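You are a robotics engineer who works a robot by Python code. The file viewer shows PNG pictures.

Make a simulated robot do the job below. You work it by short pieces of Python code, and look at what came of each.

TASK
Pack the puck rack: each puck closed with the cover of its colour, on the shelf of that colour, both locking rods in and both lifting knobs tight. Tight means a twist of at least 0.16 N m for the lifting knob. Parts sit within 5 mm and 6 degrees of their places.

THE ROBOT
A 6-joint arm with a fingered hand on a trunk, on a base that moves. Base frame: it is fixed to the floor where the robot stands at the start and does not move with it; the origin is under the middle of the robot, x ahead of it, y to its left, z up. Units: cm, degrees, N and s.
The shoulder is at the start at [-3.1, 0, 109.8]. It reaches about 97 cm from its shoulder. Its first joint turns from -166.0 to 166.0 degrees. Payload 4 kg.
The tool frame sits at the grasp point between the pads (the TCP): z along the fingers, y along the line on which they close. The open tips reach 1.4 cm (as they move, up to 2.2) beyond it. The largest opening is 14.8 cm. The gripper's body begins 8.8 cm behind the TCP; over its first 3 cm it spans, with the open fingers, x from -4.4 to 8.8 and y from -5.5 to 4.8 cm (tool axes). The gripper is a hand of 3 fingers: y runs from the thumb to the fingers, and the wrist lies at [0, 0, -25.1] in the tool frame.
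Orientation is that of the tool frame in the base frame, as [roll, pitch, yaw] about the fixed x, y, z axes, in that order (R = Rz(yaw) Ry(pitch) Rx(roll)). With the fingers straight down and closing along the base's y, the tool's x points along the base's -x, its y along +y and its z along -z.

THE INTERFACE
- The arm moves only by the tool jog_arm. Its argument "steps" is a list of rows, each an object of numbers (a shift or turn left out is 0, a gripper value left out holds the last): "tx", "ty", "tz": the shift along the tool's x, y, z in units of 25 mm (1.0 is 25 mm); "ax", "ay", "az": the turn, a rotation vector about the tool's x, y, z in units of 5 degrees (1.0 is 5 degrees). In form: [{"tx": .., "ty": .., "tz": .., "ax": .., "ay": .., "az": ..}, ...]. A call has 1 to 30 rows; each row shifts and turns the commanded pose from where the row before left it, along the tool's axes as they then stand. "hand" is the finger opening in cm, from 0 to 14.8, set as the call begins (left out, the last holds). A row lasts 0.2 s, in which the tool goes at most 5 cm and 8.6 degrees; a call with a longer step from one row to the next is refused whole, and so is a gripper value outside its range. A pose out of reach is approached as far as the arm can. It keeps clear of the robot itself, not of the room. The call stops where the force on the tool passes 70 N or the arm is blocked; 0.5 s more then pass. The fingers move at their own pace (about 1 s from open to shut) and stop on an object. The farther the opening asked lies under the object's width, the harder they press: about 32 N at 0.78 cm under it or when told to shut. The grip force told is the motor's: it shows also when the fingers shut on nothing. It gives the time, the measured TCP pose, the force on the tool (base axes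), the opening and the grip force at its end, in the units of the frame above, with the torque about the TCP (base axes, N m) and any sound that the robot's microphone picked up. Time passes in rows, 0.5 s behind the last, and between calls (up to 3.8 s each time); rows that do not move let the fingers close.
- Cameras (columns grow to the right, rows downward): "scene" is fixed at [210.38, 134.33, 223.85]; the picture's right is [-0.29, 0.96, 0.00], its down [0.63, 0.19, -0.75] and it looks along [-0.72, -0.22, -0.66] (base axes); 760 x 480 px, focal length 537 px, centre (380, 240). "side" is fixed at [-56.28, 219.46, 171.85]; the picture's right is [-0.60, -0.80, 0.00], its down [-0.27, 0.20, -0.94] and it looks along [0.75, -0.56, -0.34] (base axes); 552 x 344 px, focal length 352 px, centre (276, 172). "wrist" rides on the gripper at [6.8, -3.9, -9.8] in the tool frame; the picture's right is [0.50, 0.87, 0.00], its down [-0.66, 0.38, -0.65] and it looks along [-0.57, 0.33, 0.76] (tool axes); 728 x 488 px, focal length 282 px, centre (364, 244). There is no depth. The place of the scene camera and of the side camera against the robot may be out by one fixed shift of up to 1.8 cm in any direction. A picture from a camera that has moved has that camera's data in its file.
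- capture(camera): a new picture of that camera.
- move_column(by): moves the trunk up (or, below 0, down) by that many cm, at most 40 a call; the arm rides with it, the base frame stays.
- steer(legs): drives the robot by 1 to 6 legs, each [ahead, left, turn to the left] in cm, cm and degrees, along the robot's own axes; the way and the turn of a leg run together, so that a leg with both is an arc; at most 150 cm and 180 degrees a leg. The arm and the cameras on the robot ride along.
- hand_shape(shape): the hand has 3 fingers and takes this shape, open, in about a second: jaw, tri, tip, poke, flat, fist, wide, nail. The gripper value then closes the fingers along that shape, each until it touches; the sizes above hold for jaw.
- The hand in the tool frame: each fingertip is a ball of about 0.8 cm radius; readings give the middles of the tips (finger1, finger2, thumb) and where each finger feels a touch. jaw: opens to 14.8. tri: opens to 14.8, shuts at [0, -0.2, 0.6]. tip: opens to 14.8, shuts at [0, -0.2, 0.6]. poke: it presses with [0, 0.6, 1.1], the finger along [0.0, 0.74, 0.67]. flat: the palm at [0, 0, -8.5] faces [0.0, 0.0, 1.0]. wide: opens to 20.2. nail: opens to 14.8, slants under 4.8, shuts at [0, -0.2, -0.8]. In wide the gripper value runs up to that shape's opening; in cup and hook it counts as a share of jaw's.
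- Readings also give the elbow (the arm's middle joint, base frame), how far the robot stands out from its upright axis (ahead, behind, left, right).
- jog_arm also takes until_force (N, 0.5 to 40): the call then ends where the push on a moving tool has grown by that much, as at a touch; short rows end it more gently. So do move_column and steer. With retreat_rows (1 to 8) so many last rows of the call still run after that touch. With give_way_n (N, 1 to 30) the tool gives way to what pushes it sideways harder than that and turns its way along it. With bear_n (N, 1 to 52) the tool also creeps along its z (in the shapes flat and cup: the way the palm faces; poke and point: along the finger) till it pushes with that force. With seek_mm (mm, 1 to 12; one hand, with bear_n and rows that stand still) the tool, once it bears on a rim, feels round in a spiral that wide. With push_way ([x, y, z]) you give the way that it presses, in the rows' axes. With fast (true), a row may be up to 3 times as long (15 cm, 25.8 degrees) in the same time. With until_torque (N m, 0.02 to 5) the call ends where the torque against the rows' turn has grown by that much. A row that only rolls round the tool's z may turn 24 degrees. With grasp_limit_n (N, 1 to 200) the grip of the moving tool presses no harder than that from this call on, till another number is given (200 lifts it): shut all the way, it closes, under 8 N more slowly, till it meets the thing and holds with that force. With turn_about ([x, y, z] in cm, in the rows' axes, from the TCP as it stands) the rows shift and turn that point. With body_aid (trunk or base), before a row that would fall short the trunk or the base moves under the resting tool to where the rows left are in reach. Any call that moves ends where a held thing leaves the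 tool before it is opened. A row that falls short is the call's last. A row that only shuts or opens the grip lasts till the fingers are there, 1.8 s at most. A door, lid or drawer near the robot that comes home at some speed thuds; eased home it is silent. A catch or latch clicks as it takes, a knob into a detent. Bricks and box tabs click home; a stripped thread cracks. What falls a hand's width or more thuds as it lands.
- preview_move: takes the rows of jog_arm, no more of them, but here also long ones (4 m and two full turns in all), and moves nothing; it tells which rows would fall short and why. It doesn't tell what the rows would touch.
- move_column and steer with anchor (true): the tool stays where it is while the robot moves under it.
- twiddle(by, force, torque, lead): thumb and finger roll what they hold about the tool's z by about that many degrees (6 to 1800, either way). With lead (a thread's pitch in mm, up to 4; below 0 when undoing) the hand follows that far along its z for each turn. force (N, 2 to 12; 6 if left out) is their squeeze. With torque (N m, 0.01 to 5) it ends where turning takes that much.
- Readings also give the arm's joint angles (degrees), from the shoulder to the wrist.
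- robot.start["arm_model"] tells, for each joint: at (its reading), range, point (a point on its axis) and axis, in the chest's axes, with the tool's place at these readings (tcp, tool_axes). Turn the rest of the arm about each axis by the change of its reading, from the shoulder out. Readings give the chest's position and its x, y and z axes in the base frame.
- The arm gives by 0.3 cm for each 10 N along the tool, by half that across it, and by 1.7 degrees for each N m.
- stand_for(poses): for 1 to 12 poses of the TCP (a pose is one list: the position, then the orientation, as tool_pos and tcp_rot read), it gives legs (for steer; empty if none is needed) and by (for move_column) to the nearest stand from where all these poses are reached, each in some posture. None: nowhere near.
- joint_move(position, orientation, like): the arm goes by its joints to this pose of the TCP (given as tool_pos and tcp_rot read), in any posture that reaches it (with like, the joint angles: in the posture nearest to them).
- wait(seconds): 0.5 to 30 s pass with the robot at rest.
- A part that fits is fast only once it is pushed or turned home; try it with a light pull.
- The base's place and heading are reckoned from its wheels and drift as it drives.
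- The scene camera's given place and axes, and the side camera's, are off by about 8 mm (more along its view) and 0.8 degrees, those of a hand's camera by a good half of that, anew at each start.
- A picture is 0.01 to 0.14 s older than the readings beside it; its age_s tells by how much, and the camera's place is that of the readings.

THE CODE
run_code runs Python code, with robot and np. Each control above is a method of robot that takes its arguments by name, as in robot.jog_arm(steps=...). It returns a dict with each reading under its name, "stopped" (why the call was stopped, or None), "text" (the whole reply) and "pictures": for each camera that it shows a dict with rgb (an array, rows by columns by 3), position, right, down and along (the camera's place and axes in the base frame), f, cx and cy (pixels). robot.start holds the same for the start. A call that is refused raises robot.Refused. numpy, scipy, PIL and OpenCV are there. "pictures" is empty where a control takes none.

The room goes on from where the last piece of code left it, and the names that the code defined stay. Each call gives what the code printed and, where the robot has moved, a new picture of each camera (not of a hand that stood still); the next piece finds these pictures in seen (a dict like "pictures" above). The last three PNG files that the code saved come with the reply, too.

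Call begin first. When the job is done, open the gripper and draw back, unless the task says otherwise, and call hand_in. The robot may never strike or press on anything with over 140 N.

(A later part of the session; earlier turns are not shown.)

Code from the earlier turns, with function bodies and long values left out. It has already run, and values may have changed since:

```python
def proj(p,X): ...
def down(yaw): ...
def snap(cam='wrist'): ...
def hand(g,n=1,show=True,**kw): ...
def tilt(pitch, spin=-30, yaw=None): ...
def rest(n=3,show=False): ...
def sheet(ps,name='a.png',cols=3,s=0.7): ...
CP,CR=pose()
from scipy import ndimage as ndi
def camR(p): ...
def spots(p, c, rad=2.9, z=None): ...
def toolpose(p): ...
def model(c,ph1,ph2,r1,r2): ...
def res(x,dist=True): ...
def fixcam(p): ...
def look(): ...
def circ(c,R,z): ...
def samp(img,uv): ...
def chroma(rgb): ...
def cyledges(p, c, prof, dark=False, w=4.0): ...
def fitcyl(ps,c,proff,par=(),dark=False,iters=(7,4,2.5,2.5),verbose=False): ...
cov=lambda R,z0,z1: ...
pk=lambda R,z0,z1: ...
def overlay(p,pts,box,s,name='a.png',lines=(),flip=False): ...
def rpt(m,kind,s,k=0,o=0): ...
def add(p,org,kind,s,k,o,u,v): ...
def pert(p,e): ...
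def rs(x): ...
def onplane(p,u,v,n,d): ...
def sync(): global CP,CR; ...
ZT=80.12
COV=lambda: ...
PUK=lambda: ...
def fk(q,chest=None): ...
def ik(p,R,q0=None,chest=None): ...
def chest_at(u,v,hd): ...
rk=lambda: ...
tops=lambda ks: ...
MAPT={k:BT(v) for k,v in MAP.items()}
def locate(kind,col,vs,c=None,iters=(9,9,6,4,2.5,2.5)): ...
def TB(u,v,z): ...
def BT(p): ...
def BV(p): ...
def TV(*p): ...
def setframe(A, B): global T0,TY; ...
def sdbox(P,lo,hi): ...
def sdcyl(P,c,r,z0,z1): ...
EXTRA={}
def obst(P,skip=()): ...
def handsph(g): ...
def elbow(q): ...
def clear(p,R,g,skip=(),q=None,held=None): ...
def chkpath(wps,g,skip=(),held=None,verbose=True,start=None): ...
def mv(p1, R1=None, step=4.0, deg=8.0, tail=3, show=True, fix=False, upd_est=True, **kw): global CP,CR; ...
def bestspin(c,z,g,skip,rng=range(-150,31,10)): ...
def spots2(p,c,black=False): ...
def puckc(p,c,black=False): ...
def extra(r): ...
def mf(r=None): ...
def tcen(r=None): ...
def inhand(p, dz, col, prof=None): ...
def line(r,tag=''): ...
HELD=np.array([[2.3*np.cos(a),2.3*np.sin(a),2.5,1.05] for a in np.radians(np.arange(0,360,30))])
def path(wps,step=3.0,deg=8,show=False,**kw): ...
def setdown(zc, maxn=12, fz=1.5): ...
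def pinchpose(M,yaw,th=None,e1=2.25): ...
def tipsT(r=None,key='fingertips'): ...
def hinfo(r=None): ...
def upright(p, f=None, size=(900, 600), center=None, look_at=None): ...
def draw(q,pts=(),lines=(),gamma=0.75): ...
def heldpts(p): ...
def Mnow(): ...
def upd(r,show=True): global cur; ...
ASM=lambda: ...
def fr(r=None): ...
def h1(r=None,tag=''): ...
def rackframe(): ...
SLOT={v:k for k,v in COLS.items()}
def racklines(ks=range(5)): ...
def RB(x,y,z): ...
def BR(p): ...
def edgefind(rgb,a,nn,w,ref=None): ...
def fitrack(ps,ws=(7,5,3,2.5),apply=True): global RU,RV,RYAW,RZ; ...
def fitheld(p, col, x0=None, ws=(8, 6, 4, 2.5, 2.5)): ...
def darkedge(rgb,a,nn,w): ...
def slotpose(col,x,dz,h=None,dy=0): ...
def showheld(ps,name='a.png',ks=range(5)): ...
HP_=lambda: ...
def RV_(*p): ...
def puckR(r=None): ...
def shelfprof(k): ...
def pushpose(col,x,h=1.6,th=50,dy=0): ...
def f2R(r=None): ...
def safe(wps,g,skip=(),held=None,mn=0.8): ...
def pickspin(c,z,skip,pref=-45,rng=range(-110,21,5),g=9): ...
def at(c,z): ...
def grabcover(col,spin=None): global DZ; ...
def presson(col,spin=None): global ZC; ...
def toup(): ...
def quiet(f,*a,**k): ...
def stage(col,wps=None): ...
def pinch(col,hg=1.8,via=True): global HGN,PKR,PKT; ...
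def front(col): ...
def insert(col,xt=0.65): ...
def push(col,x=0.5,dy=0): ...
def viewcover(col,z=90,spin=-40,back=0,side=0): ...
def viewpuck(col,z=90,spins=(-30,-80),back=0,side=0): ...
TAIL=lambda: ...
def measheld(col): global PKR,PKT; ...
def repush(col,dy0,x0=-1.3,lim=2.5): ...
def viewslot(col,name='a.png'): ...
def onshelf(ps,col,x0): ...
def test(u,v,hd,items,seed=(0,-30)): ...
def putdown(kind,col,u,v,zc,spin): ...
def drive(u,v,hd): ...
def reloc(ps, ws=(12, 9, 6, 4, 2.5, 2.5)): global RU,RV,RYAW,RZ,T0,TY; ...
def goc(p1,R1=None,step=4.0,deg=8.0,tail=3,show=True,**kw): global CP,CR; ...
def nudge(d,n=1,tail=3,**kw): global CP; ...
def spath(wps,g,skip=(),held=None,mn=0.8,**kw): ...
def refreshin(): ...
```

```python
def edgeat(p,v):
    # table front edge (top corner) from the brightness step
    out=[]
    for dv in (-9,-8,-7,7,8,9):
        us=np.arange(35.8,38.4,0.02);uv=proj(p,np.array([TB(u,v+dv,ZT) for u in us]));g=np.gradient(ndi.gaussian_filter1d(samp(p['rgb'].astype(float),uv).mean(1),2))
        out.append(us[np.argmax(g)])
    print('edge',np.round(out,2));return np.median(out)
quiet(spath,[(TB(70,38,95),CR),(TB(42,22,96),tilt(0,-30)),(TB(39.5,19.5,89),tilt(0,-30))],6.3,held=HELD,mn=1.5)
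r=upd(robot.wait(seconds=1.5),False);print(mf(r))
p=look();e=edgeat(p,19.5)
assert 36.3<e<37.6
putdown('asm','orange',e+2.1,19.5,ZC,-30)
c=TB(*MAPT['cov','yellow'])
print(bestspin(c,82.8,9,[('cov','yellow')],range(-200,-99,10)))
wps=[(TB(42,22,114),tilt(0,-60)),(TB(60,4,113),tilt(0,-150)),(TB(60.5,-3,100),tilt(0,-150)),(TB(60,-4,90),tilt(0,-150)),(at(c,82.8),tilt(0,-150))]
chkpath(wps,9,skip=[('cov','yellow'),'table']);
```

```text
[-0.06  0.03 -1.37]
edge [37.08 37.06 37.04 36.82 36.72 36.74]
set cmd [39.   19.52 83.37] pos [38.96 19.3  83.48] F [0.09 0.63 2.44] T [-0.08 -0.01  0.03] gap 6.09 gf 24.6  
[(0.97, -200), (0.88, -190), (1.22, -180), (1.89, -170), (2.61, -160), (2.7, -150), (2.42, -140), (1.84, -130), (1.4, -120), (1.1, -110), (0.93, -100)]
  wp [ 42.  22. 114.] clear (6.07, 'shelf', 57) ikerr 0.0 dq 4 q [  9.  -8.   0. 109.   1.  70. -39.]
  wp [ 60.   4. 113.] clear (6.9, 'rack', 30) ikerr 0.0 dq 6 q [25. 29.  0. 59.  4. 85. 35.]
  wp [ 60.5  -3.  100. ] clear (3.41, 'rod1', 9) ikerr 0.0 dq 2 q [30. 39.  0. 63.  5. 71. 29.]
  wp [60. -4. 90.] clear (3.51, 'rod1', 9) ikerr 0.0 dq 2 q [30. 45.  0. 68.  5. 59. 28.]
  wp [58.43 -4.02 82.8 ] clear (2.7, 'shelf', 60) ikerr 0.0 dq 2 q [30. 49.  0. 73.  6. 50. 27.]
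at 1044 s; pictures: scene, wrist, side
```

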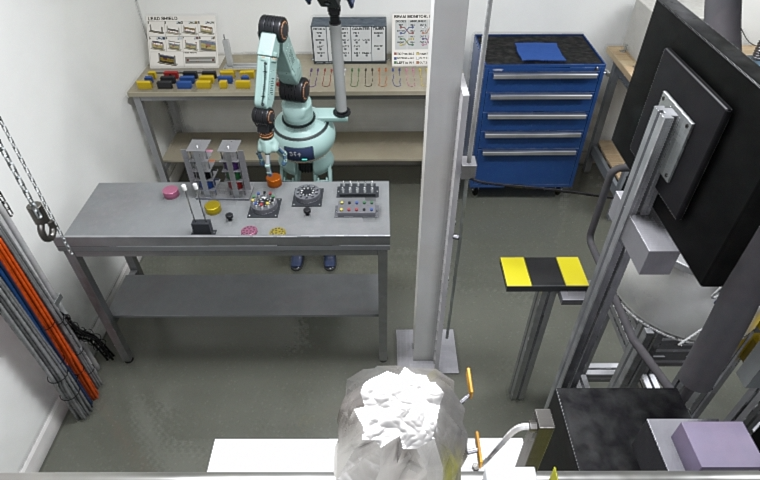

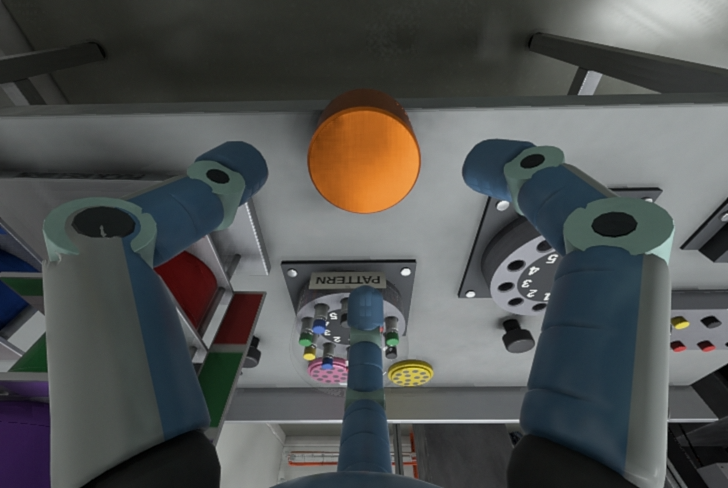

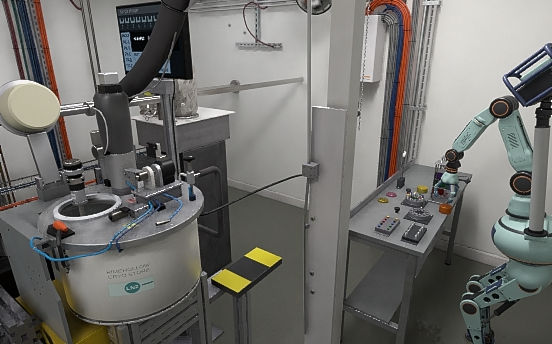

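```python
quiet(spath,wps[:4],9,mn=2,step=2.5)
p=look();a=locate('cov','yellow',[p]);print(BT(a[0]),a[1:]);MAPT['cov','yellow']=BT(a[0])
grabcover('yellow',spin=-150)
quiet(spath,[(TB(60.5,-3,94),CR),(TB(61,6,95),CR),(TB(68,22,95),tilt(0,-70))],6.3,held=HELD,mn=1.5,step=2.5)
ok,p=presson('yellow')
```

```text
[58.63 -3.88 83.35] (75, np.float64(0.3037044935484428))
spin -150 None
T [58.58 -3.83 87.62] err [-0.05  0.05  0.12] [0.12 0.19 0.11] F [-0.04  0.22 -0.1 ] gap 8.88 gf 0.1 q [30. 45.  0. 72.  5. 55. 27.]  
 t 1057.7 gap 6.15 gf 27.0 r [3.74 3.86 3.8 ] touch [1, 1, 1] F [0.26 0.02 0.14]  
dz 2.6400000000000006 F [ 0.08  0.49 -0.34] cen [-0.09 -0.04  3.29]
spin -85 1.91
T [73.64 25.98 89.17] err [-0.04 -0.14  0.17] [-0.21  0.08  0.11] F [-0.05  0.54 -0.2 ] gap 6.15 gf 26.9 q [ 1. 56.  0. 45.  0. 70. -6.]  {'touch': [[2.82, 1.58, 0.46], [-2.97, 1.73, 0.56], [-0.1, -3.22, 0.45]]}
in hand (array([-0.07,  0.02]), 42, np.float64(0.31)) [array([-0.12,  0.08,  3.3 ])]
T [73.73 26.2  84.46] err [ 0.09  0.01 -0.08] [-0.15  0.06  0.08] F [0.66 0.12 0.4 ] gap 6.15 gf 27.0 q [ 1. 60.  0. 45.  0. 66. -6.]  {'touch': [[2.81, 1.59, 0.46], [-2.95, 1.61, 0.5], [-0.13, -3.38, 0.43]]}
 cmd [73.69 26.2  83.34] pos [73.66 26.17 83.57] F [-1.12  0.22  2.17] T [-0.03  0.07 -0.01] gap 6.16 gf 27.7  {'heard': 'snap'}
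pressed cmd [73.69 26.2  82.89] pos [73.69 26.2  83.51] F [-2.41 -1.71 10.25] T [0.01 0.15 0.01] gap 6.2 gf 29.2  
seat height 80.87 snap True
weight [-0.13  0.02 -1.36]
at 1078 s; pictures: scene, wrist, side
```

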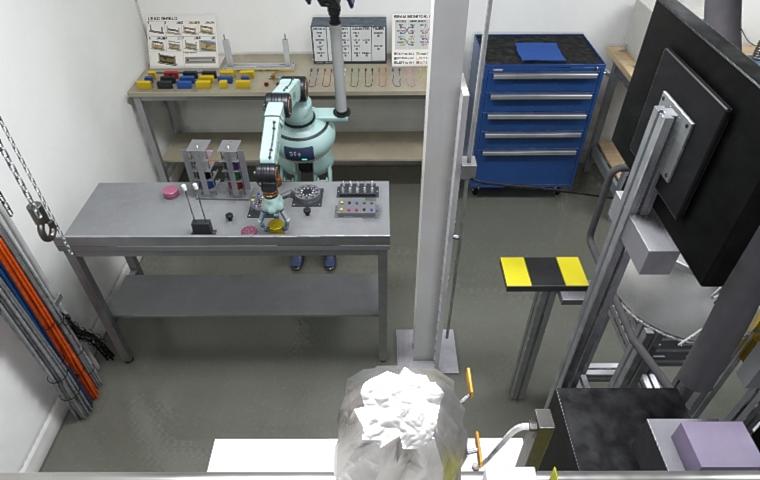

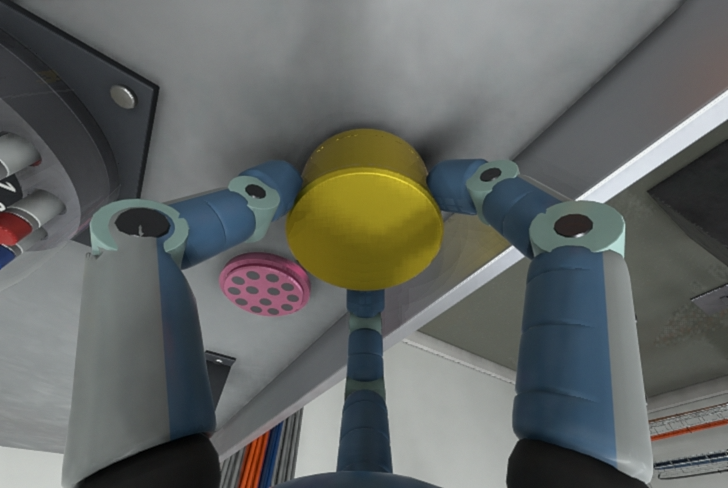

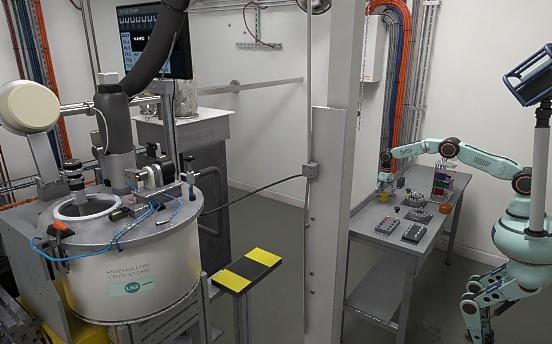

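```python
quiet(spath,[(TB(73,26,94),CR),(TB(68,22,95),tilt(0,-100)),(TB(61,6,95),tilt(0,-150)),(TB(60.5,-4,94),tilt(0,-150)),(TB(59,-4.5,87),tilt(0,-150))],6.3,held=HELD,mn=1.5,step=2.5)
putdown('asm','yellow',59,-4.5,ZC,-150)
wps=[(TB(60.5,-3,100),tilt(0,-150)),(TB(58,0,114),tilt(0,-150)),(TB(40,-12,114),tilt(0,-90)),(TB(38,-26,108),tilt(0,-70)),(TB(44,-26.5,91),tilt(0,-70))]
c=TB(*MAPT['cov','pink']);print(bestspin(c,82.8,9,[('cov','pink')],range(-140,1,10)))
chkpath(wps+[(at(c,82.8),tilt(0,-70))],9,skip=[('cov','pink'),'table']);
```

```text
set cmd [59.01 -4.48 83.47] pos [58.86 -4.32 83.56] F [0.31 0.2  1.07] T [ 0.06 -0.02  0.  ] gap 6.19 gf 28.4  
[(0.13, -140), (-0.39, -130), (-0.48, -120), (0.35, -110), (1.74, -100), (3.24, -90), (2.95, -80), (2.68, -70), (2.61, -60), (2.94, -50), (3.67, -40), (4.56, -30), (4.56, -20), (4.56, -10), (4.56, 0)]
  wp [ 60.5  -3.  100. ] clear (3.41, 'rod1', 9) ikerr 0.0 dq 2 q [30. 39.  0. 62.  5. 71. 29.]
  wp [ 58.   0. 114.] clear (3.99, 'rod1', 8) ikerr 0.0 dq 2 q [29. 29.  0. 57.  4. 86. 31.]
  wp [ 40. -12. 114.] clear (6.69, 'rack', 0) ikerr 0.0 dq 8 q [ 52.  18.   0.  79.   7.  78. -53.]
  wp [ 38. -26. 108.] clear (4.88, 'shelf', 0) ikerr 0.0 dq 4 q [ 61.  38.   0.  56.   8.  81. -82.]
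  wp [ 44.  -26.5  91. ] clear (4.27, 'rack', 9) ikerr 0.0 dq 2 q [ 55.  53.   0.  56.   8.  66. -77.]
  wp [ 47.41 -25.56  82.8 ] clear (2.68, 'rack', 9) ikerr 0.0 dq 2 q [ 51.  61.   0.  52.   8.  62. -74.]
at 1094 s; pictures: scene, wrist, side
```

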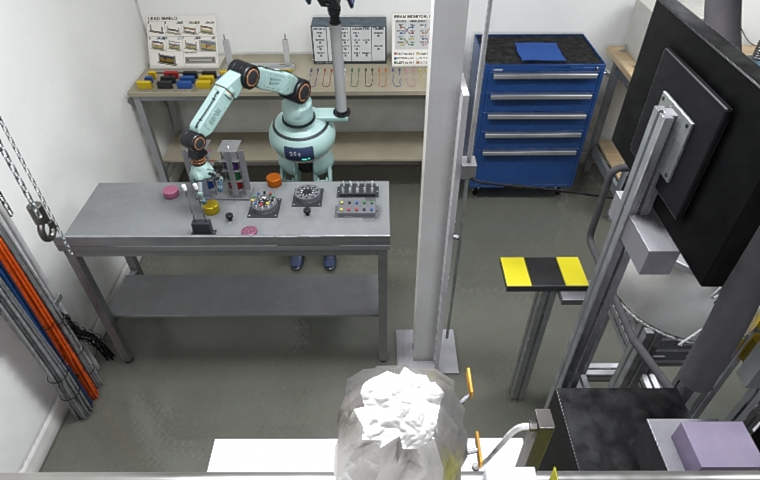

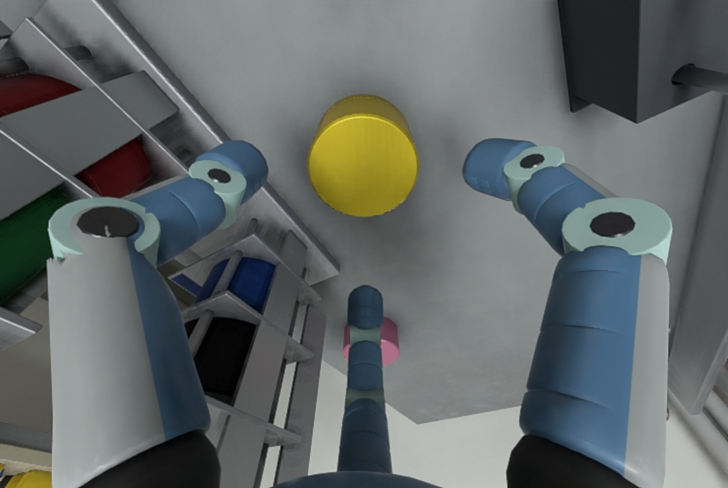

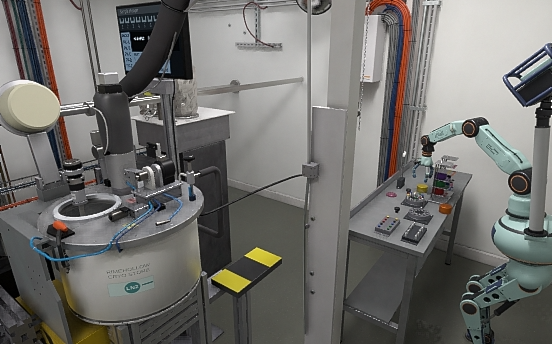

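```python
wps[-2]=(TB(38,-26,108),tilt(0,-40));wps[-1]=(TB(45,-26.5,91),tilt(0,-30))
quiet(spath,wps,9,mn=2.5)
p=look();a=locate('cov','pink',[p]);print(BT(a[0]),a[1:]);MAPT['cov','pink']=BT(a[0])
grabcover('pink',spin=-30)
quiet(spath,[(TB(42,-26,96),CR),(TB(38,-26,113),CR),(TB(42,-8,114),CR),(TB(58,16,112),CR),(TB(69,15,95),tilt(0,-40))],6.3,held=HELD,mn=2)
ok,p=presson('pink')
```

```text
[ 47.6  -25.41  83.35] (64, np.float64(0.22189592441189182))
spin -30 None
T [ 47.61 -25.28  87.41] err [ 0.01  0.12 -0.09] [-0.32 -0.16  0.11] F [ 0.18  0.26 -1.1 ] gap 9.07 gf 0.1 q [  51.   57.    0.   53.    8.   65. -114.]  
 t 1107.2 gap 6.21 gf 28.7 r [3.87 3.71 3.77] touch [1, 1, 1] F [-0.14  0.04  0.07]  
dz 2.7099999999999937 F [ 0.46 -0.05 -0.56] cen [-0.    0.05  3.29]
spin -75 1.94
T [72.76 14.39 89.18] err [0.11 0.09 0.18] [ 0.12 -0.07 -0.09] F [ 0.44  0.81 -0.4 ] gap 6.15 gf 27.0 q [ 11.  57.   0.  44.   2.  71. -26.]  {'touch': [[2.95, 1.62, 0.49], [-2.74, 1.75, 0.54], [0.02, -3.28, 0.48]]}
in hand (array([-0.05,  0.08]), 49, np.float64(0.58)) [array([0.07, 0.02, 3.3 ])]
T [72.64 14.33 84.57] err [ 0.06  0.03 -0.04] [ 0.09 -0.05  0.04] F [-0.47 -0.18  0.  ] gap 6.15 gf 27.0 q [ 11.  60.   0.  45.   2.  66. -26.]  {'touch': [[2.84, 1.61, 0.5], [-2.75, 1.77, 0.49], [-0.05, -3.27, 0.52]]}
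 cmd [72.62 14.32 83.29] pos [72.59 14.57 83.58] F [ 0.3  -1.3   2.04] T [-0.11  0.04  0.01] gap 6.16 gf 27.4  {'heard': 'snap'}
pressed cmd [72.62 14.32 82.99] pos [72.59 14.56 83.54] F [ 0.34 -0.26  8.5 ] T [-0.08  0.11  0.01] gap 6.22 gf 28.5  
seat height 80.83000000000001 snap True
weight [-0.07  0.13 -1.67]
at 1131 s; pictures: scene, wrist, side
```

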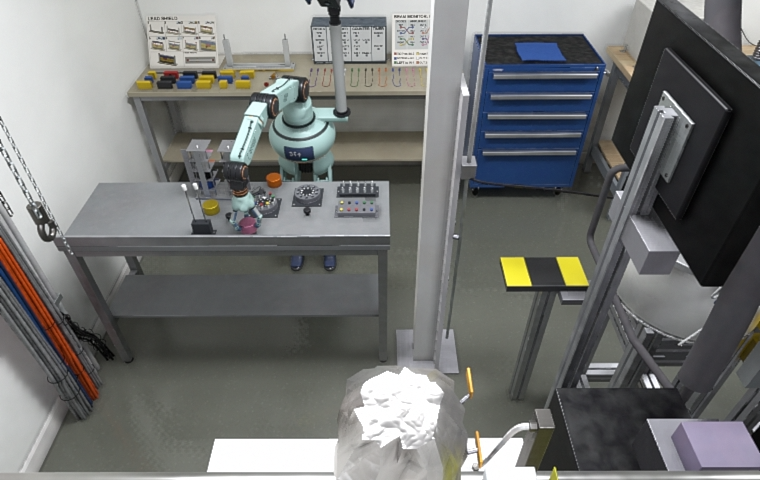

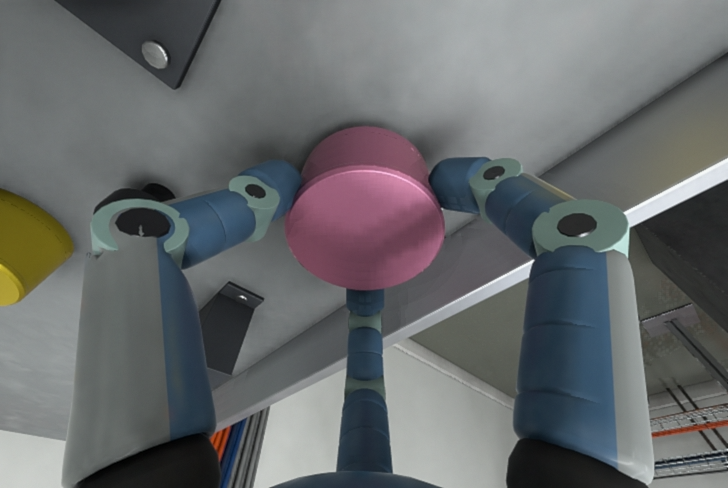

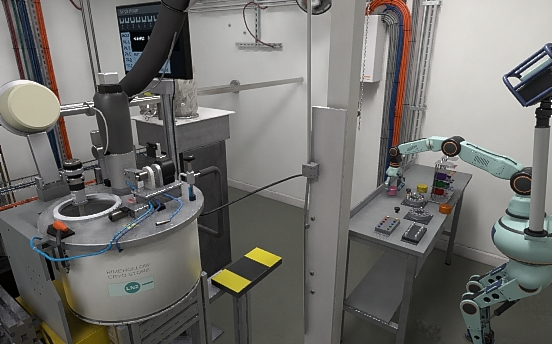

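```python
quiet(spath,[(TB(71,15,95),CR),(TB(58,16,112),tilt(0,-30)),(TB(42,-8,114),tilt(0,-30)),(TB(38,-26,113),tilt(0,-30)),(TB(43,-27,96),tilt(0,-30)),(TB(46.5,-27,87),tilt(0,-30))],6.3,held=HELD,mn=2)
putdown('asm','pink',46.5,-27,ZC,-30)
quiet(spath,[(TB(40,-27,100),CR),(TB(38,-25,114),CR),(TB(48,5,116),CR),(TB(48,30,116),CR)],9,mn=2,hand=14.8)
drive(4.5,-36,23)
quiet(spath,[(TB(38,-3,114),tilt(0,-30))],14.8,mn=2);Q=[look()]
quiet(spath,[(TB(29,-2,113),tilt(0,-30)),(TB(29,-2,105),tilt(0,-30))],14.8,mn=2);Q.append(look())
reloc(Q);RZ=0.06
overlay(Q[1],[],(200,170,540,440),3,lines=racklines());
```

```text
set cmd [ 46.48 -27.    83.36] pos [ 46.56 -26.94  83.52] F [-0.18  0.18  2.26] T [-0.06 -0.05  0.01] gap 6.18 gf 27.9  
[  4.43 -35.33   0.  ] 16.6  
turn [14.55, -32.56, 39.7] 
tool [ 40.73 -16.6  116.12]
rack [42.69 -1.19 -0.02 -0.98  0.35] n 434 med 0.35
frame 16.73 [0.54 0.15 0.  ] RZ -0.02
at 1172 s; pictures: scene, wrist, side, a.png
```

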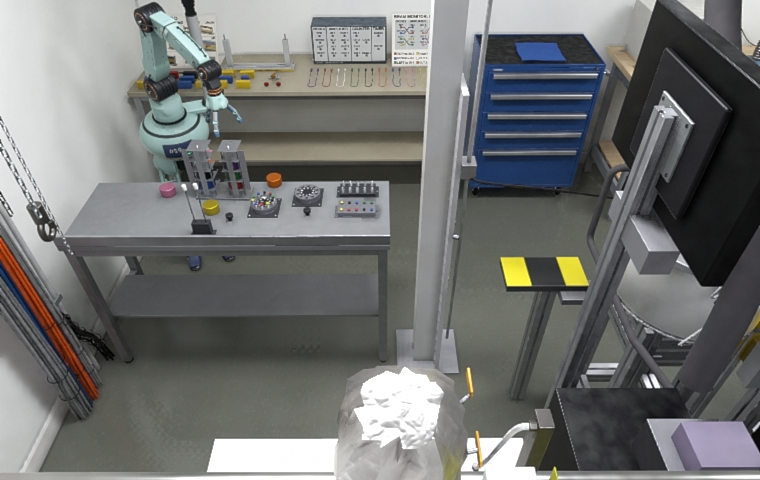

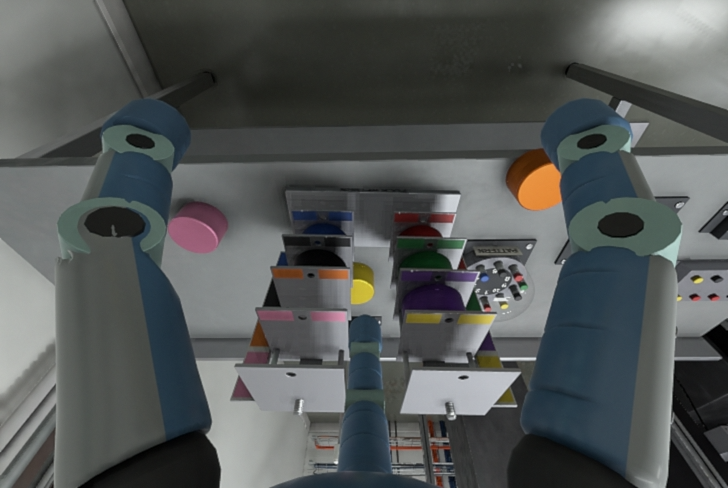

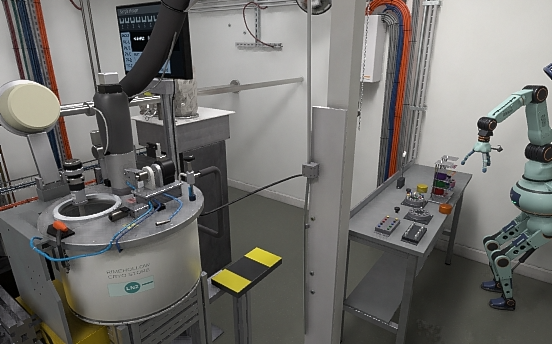

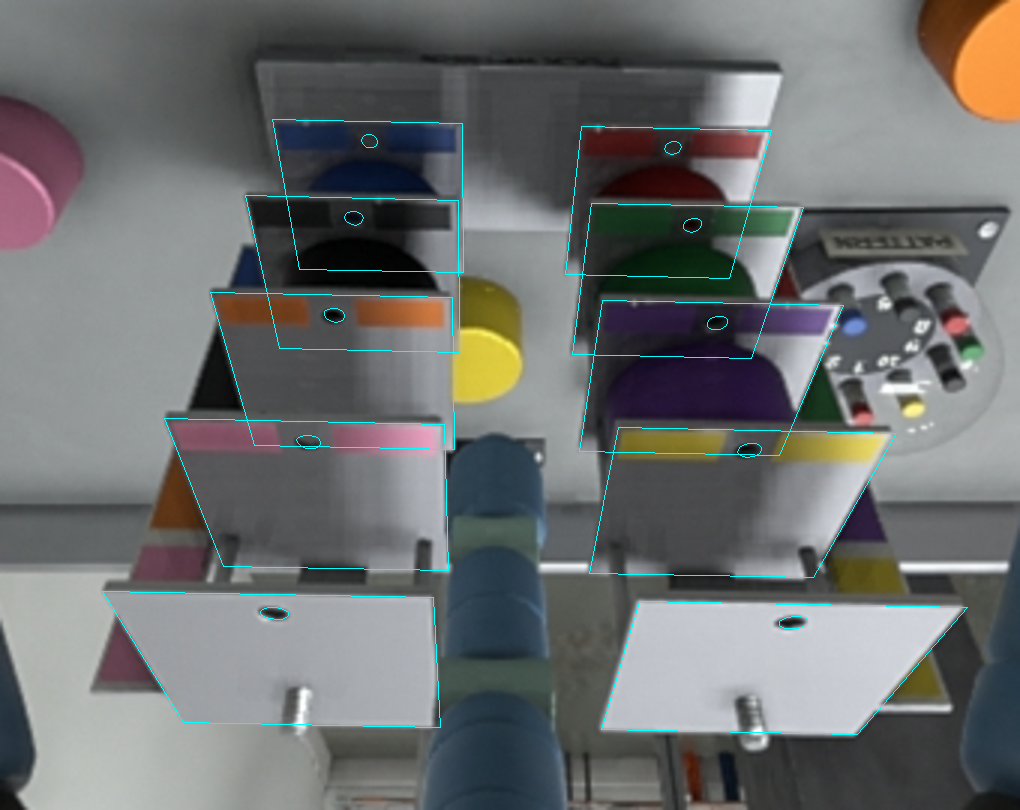

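```python
RZ=0.0
quiet(spath,[(TB(28,8,104),tilt(0,-30)),(TB(33,20,98),tilt(0,-30)),(TB(39,19.5,91),tilt(0,-30))],10,mn=1.5,hand=10)
p=look();e=edgeat(p,19.5);a=locate('asm','orange',[p]);print(BT(a[0]),a[1:],MAPT['asm','orange'])
MAPT['asm','orange']=BT(a[0]);EDGE=e
assert 1.6<MAPT['asm','orange'][0]-e<2.8
pa=pinch('orange',hg=1.8);pb=front('orange');showheld([pa,pb],ks=(2,3))
```

```text
edge [36.9  36.88 36.9  36.64 36.54 36.6 ]
[38.8  19.42 84.15] (70, np.float64(0.4471275826406024)) [38.96 19.3  84.15]
T [36.97 19.29 80.58] err [-0.07 -0.13  0.03] [-0.1  -0.01  0.16] F [-0.78 -0.5  -0.5 ] gap 9.89 gf 0.1 q [-49.  59.   0.  80. -81.  54.  14.]  
 t 1185.7 gap 7.84 gf 0.1 r [4.65 4.77 4.64] touch [0, 0, 1] F [-0.23 -0.18  0.35]  
 t 1187.0 gap 6.52 gf 10.1 r [2.49 4.24 4.46] touch [0, 1, 1] F [ 0.56 -0.33  0.8 ]  
 t 1188.5 gap 6.51 gf 9.8 r [2.69 4.19 4.46] touch [0, 1, 1] F [-0.16  0.1  -1.15]  
{'x': array([-0.48, -0.04,  0.36, -1.31, -0.36]), 'n': 79, 'med': np.float64(0.44)}
 t 1196.0 gap 6.45 gf 10.1 r [2.47 4.28 4.46] touch [0, 1, 1] F [ 0.09  0.06 -1.12]  
{'x': array([-0.44, -0.06,  0.38, -0.67, -1.33]), 'n': 73, 'med': np.float64(0.24)}
puck [-5.83 -6.58 95.32] axis [-0.02  0.01  1.  ]
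at 1196 s; pictures: scene, wrist, side, a.png
```

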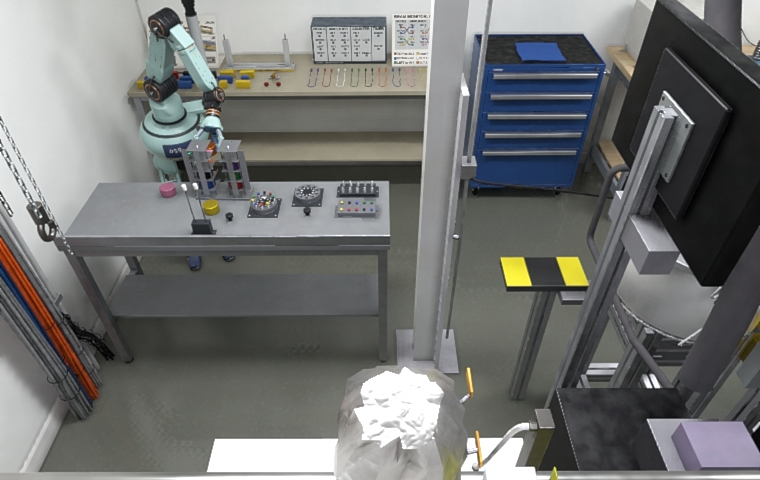

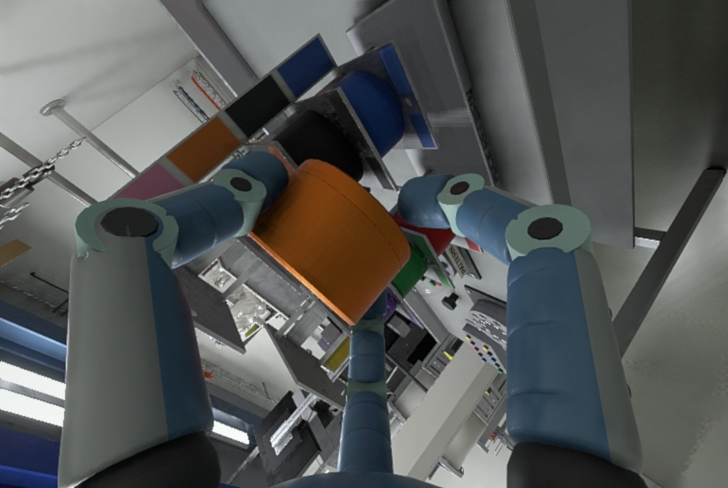

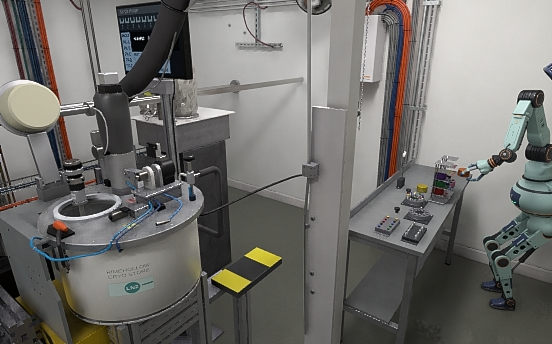

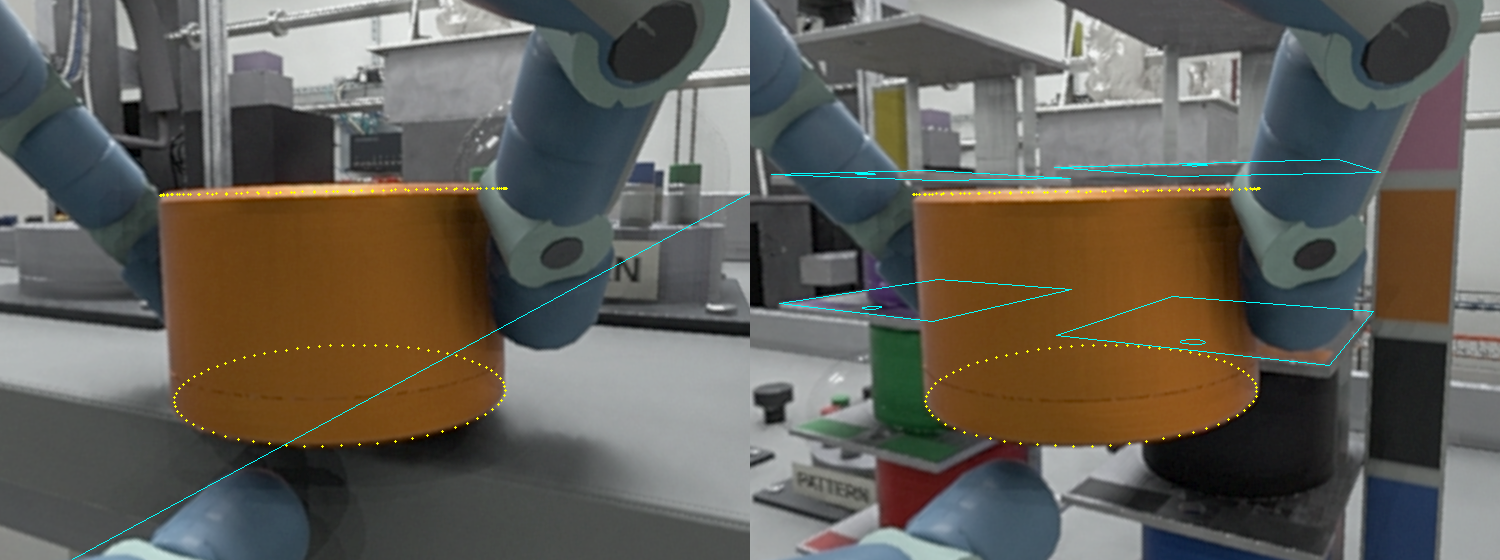

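```python
def push(col,x=0.5,dy=0):
    s,k=SLOT[col];zs=85.03+5.01*k
    hand(14.8,n=1,show=False)
    quiet(spath,[pushpose(col,-6.5,dy=dy)],14.8,mn=1.0,step=2,fix=True)
    p1=look();a=onshelf([p1],col,x);print('front view',a)
    if a[0] is not None and abs(a[0][1])<0.6 and a[1]>15: dy=a[0][1]*1.3
    mv(*pushpose(col,x-4.9,dy=dy),step=1,fix=True,show=False);q=f2R()
    r=nudge(RV_(-0.5-q[0],6.5*s+dy*0.5-q[1],0),n=14,until_force=3)
    if not r['stopped']:
        for i in range(10):
            r=nudge(RV_(0.13,0,0))
            if mf(r)[0]<-1.3 or f2R()[0]>0.5: break
    print('pushed',f2R(),end=' ');h1()
    if r['stopped']: rest();sync()
    r=nudge(RV_(-4.3,0,0),n=3);rest();sync()
    EXTRA['in '+col]=(BT(RB(4.4,6.5*s,0)),3.35,zs,zs+4)
    viewslot(col)
p,x,a=insert('orange',xt=0.45);push('orange',x)
```

```text
[-1.16 -6.63 95.36]  t 1203.5 gap 6.45 gf 10.0 r [2.47 4.28 4.46] touch [0, 1, 1] F [ 0.15 -0.26 -1.2 ]  
down [-1.17 -6.3  95.14]  t 1207.2 gap 6.47 gf 10.0 r [2.47 4.27 4.45] touch [0, 1, 1] F [ 0.02 -0.37  0.48]  
in [ 0.73 -6.57 95.18] [ 0.06  0.01 -0.03]  t 1214.9 gap 6.48 gf 10.6 r [2.47 4.27 4.55] touch [0, 1, 1] F [-0.9  -1.68 -0.95]  
down [ 0.72 -6.46 95.01]  t 1215.8 gap 6.47 gf 9.7 r [2.47 4.25 4.55] touch [0, 1, 1] F [ 0.96 -0.62  1.92]  
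 t 1217.4 gap 9.39 gf 0.0 r [5.41 5.44 5.35] touch [] F [ 0.56 -0.37  0.78]  
on shelf (array([ 0.81, -0.06]), 32, np.float64(0.4))
front view (array([0.64, 0.03]), 22, np.float64(0.23))
pushed [-0.26 -6.46 96.62]  t 1235.3 gap 14.8 gf 0.0 r [8.19 8.12 8.13] touch [0, 1, 0] F [-1.71 -0.47  0.07]
at 1240 s; pictures: scene, wrist, side, a.png
```

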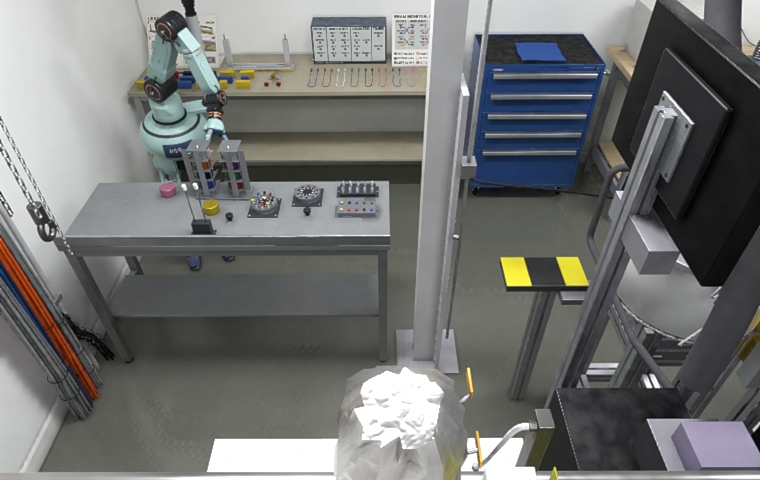

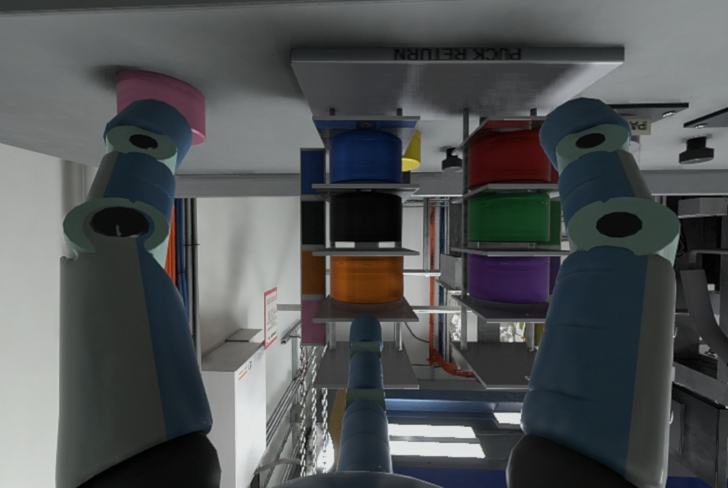

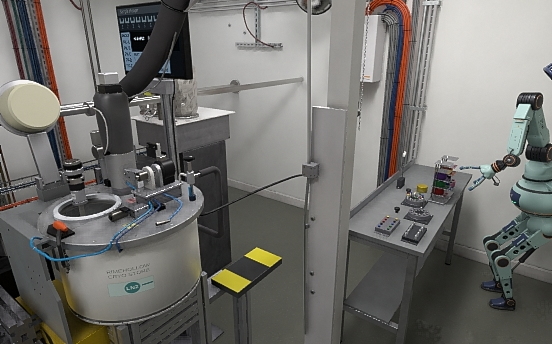

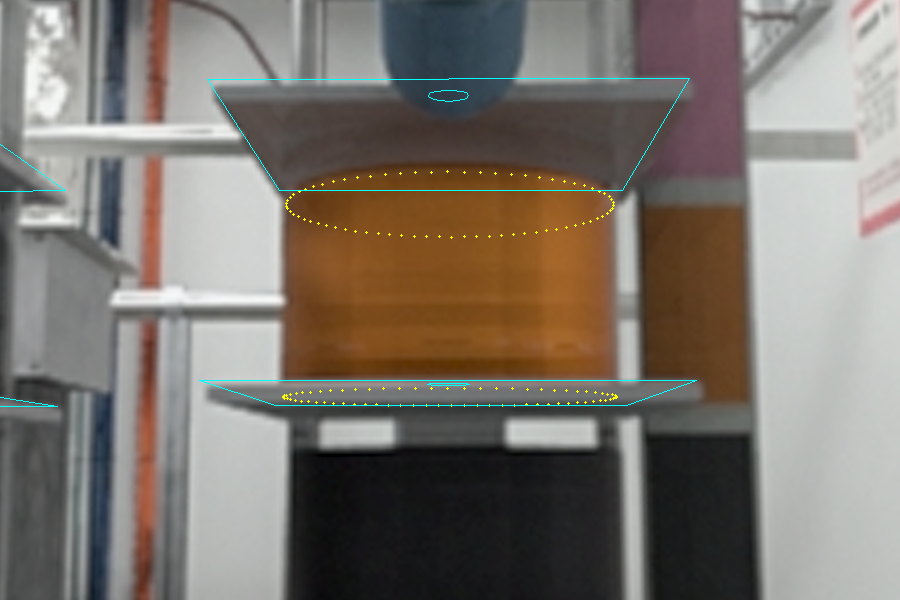

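```python
def repush(col,dy0,x0=-1.0,lim=2.0,xmax=0.55):
    s,k=SLOT[col];zs=85.03+5.01*k
    mv(*pushpose(col,-3,dy=dy0),step=1.5,show=False)
    mv(*pushpose(col,x0,dy=dy0),step=1.0,show=False,upd_est=False)
    log=[]
    for i in range(18):
        r=nudge(RV_(0.13,0,0));log.append((round(float(f2R()[0]),2),round(float(mf(r)[0]),1)))
        if mf(r)[0]<-lim or f2R()[0]>xmax: break
    print(col,f2R(),log)
    r=nudge(RV_(-3.5,0,0),n=3);rest();sync()
repush('orange',0.5);viewslot('orange')
```

```text
orange [-0.12 -6.13 96.76] [(-0.94, -0.1), (-0.93, -0.2), (-0.7, 0.3), (-0.71, -0.2), (-0.55, 0.2), (-0.35, 0.2), (-0.24, -0.3), (-0.16, -1.1), (-0.16, -0.9), (-0.12, -2.6)]
at 1257 s; pictures: scene, wrist, side, a.png
```

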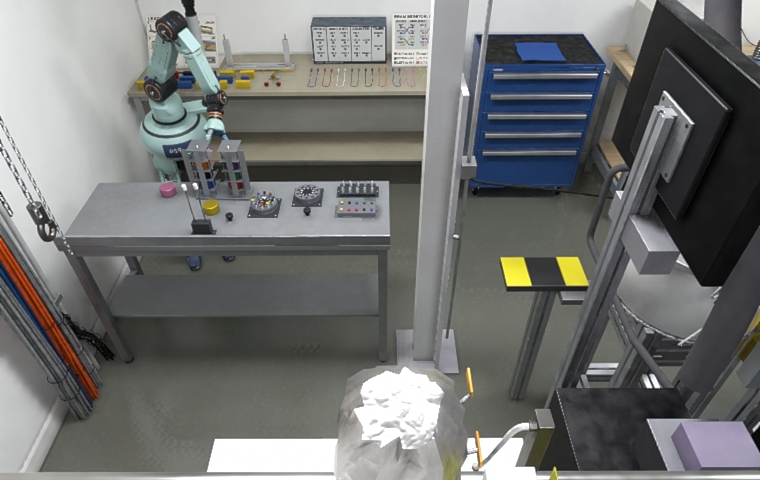

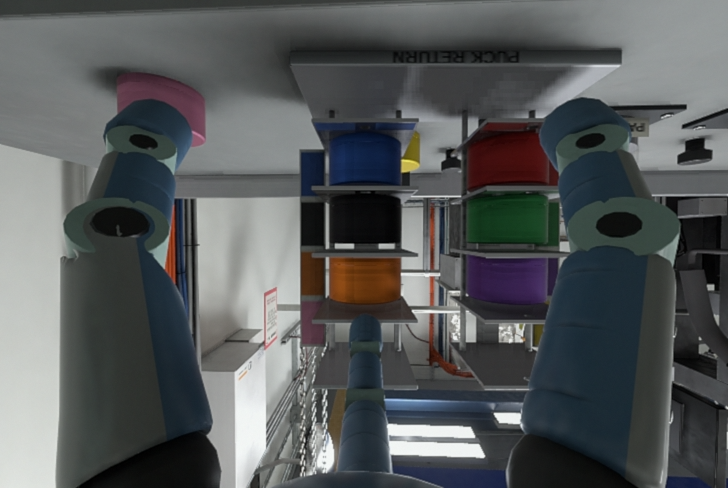

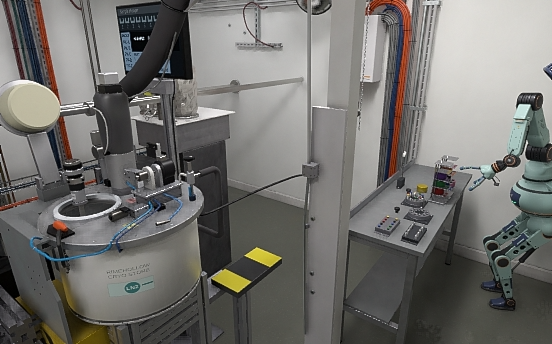

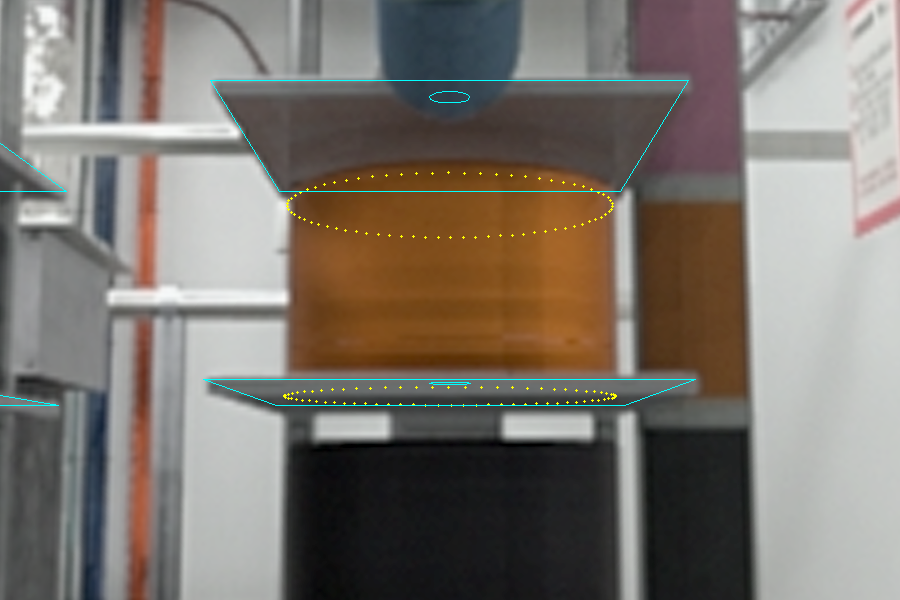

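```python
for col in ('black','blue','red','green','purple'):
    s,k=SLOT[col]
    quiet(spath,[pushpose(col,-4.5)],14.8,mn=0.8,step=2,fix=True)
    repush(col,0)
```

```text
black [-0.06 -6.5  91.64] [(-0.7, -0.1), (-0.68, 0.0), (-0.7, 0.4), (-0.44, -0.0), (-0.35, -0.1), (-0.28, -0.1), (-0.07, 0.2), (0.04, -0.7), (-0.06, -3.5)]
blue [ 0.   -6.49 86.34] [(-0.78, -0.1), (-0.79, -0.3), (-0.41, -0.3), (-0.43, 0.2), (-0.35, 0.3), (-0.17, -0.1), (-0.04, 0.0), (-0.06, -1.1), (0.0, -4.1)]
red [-0.02  6.25 86.71] [(-0.96, -0.4), (-0.81, -0.0), (-0.57, -0.4), (-0.44, -0.1), (-0.51, -0.0), (-0.31, 0.0), (-0.1, 0.2), (0.02, -0.2), (-0.02, -2.9)]
green [-0.03  6.68 91.38] [(-1.05, -0.1), (-0.93, 0.0), (-0.89, 0.0), (-0.69, -0.0), (-0.5, -0.0), (-0.25, 0.0), (-0.22, 0.0), (-0.01, -0.1), (-0.05, -0.2), (0.06, -1.9), (-0.03, -4.4)]
purple [ 0.08  6.52 96.62] [(-0.7, -0.0), (-0.71, -0.0), (-0.43, 0.2), (-0.42, -0.1), (-0.24, -0.2), (0.05, -0.2), (0.14, -0.2), (-0.03, -1.5), (0.08, -4.3)]
at 1336 s; pictures: scene, wrist, side
```

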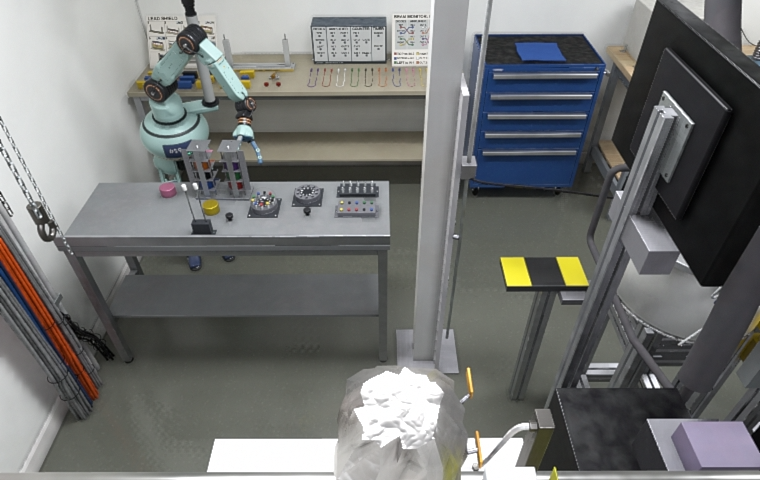

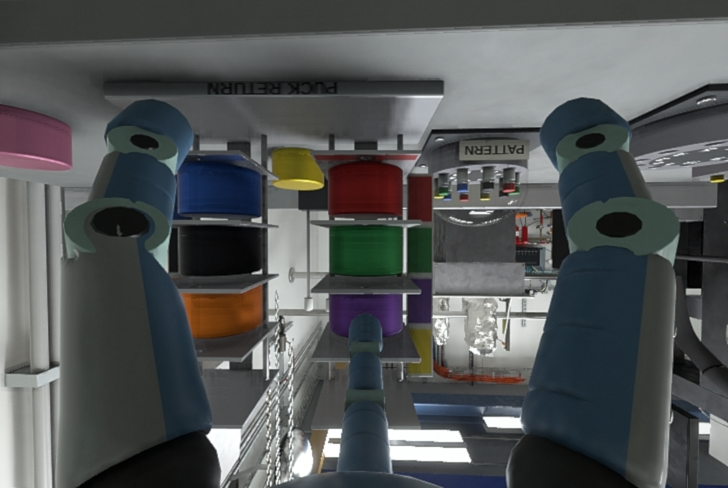

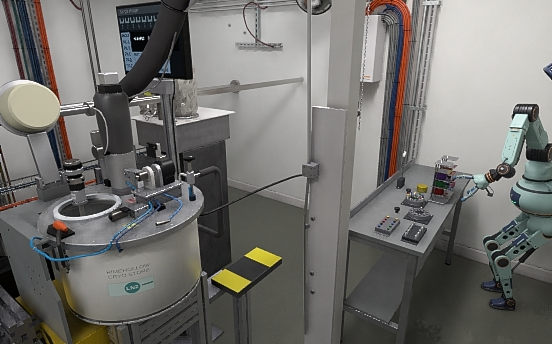

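```python
def grabasm(col,spin):
    global ZC
    c=TB(*MAPT['asm',col]);sk=[('asm',col)]
    quiet(spath,[(at(c,90),tilt(0,spin))],9,mn=1.5,hand=9,grasp_limit_n=200)
    a=locate('asm',col,[look()]);print(BT(a[0]),a[1:],MAPT['asm',col]);c=a[0];MAPT['asm',col]=BT(c)
    safe([(at(c,87),tilt(0,spin)),(at(c,83.55),tilt(0,spin))],9,sk,mn=0.5)
    mv(at(c,87),step=1.5,fix=True,show=False);mv(at(c,83.55),step=1.5,fix=True,show=False)
    r=hand(5.5,n=4,show=False);h1();assert sum(t is not None for t in r['touch'])==3
    ZC=r['tool_pos'][2];del MAPT['asm',col]
    r=mv(at(c,90),step=2,show=False);print('F',mf(r))
SU,SV=EDGE+2.1,19.5
quiet(spath,[pushpose('purple',-8,h=4)],14.8);quiet(toup)
quiet(spath,[(TB(36,-24,112),tilt(0,-30)),(TB(44,-30,96),tilt(0,-30))],14.8,mn=1.5,hand=9)
grabasm('pink',-30)
stage('pink',[(TB(43,-28,96),CR),(TB(38,-26,108),CR)]+TAIL())
pa=pinch('pink',hg=1.8);pb=front('pink');showheld([pa,pb],ks=(3,4))
```

```text
[ 46.33 -26.88  84.15] (55, np.float64(0.23747491278517968)) [ 46.56 -26.94  84.15]
 t 1352.4 gap 6.1 gf 24.9 r [3.84 3.92 3.67] touch [1, 1, 1] F [ 0.21 -0.04 -0.07]  
F [ 0.29 -0.18 -0.78]
T [38.73 19.51 86.32] err [-0.13  0.01 -0.04] [0.14 0.04 0.27] F [ 0.36 -0.53 -1.3 ] gap 6.09 gf 22.8 q [-34.  56.   0.  54.  -5.  63.  -1.]  {'touch': [[2.74, 1.75, 0.56], [-2.9, 1.82, 0.44], [0.0, -3.1, 0.44]]}
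set cmd [39.02 19.56 83.16] pos [38.86 19.58 83.37] F [ 0.86 -0.12  1.97] T [ 0.02  0.02 -0.05] gap 6.09 gf 23.8  
staged [38.86 19.58] [39.03 19.54 84.15] (65, np.float64(0.25324776847919367))
T [37.18 19.51 80.53] err [ 0.   -0.05 -0.02] [0.24 0.17 0.09] F [-0.08  0.44 -0.9 ] gap 9.81 gf 0.0 q [-49.  59.   0.  80. -81.  54.  14.]  
 t 1383.3 gap 7.83 gf 0.0 r [4.74 4.8  4.73] touch [0, 0, 1] F [ 0.05 -0.13 -0.01]  
 t 1384.5 gap 6.57 gf 9.5 r [2.64 4.24 4.31] touch [0, 1, 1] F [ 0.27 -0.28  1.06]  
 t 1385.8 gap 6.43 gf 10.6 r [2.59 4.18 4.31] touch [0, 1, 1] F [-0.18  0.05 -1.45]  
{'x': array([-0.49, -0.03,  0.31, -1.34, -0.27]), 'n': 83, 'med': np.float64(0.41)}
 t 1393.7 gap 6.42 gf 9.9 r [2.35 4.23 4.31] touch [0, 1, 1] F [ 0.14  0.3  -1.53]  
{'x': array([-0.45, -0.06,  0.33, -0.93, -1.76]), 'n': 65, 'med': np.float64(0.28)}
puck [ -5.89  -6.41 100.35] axis [-0.03  0.02  1.  ]
at 1394 s; pictures: scene, wrist, side, a.png
```

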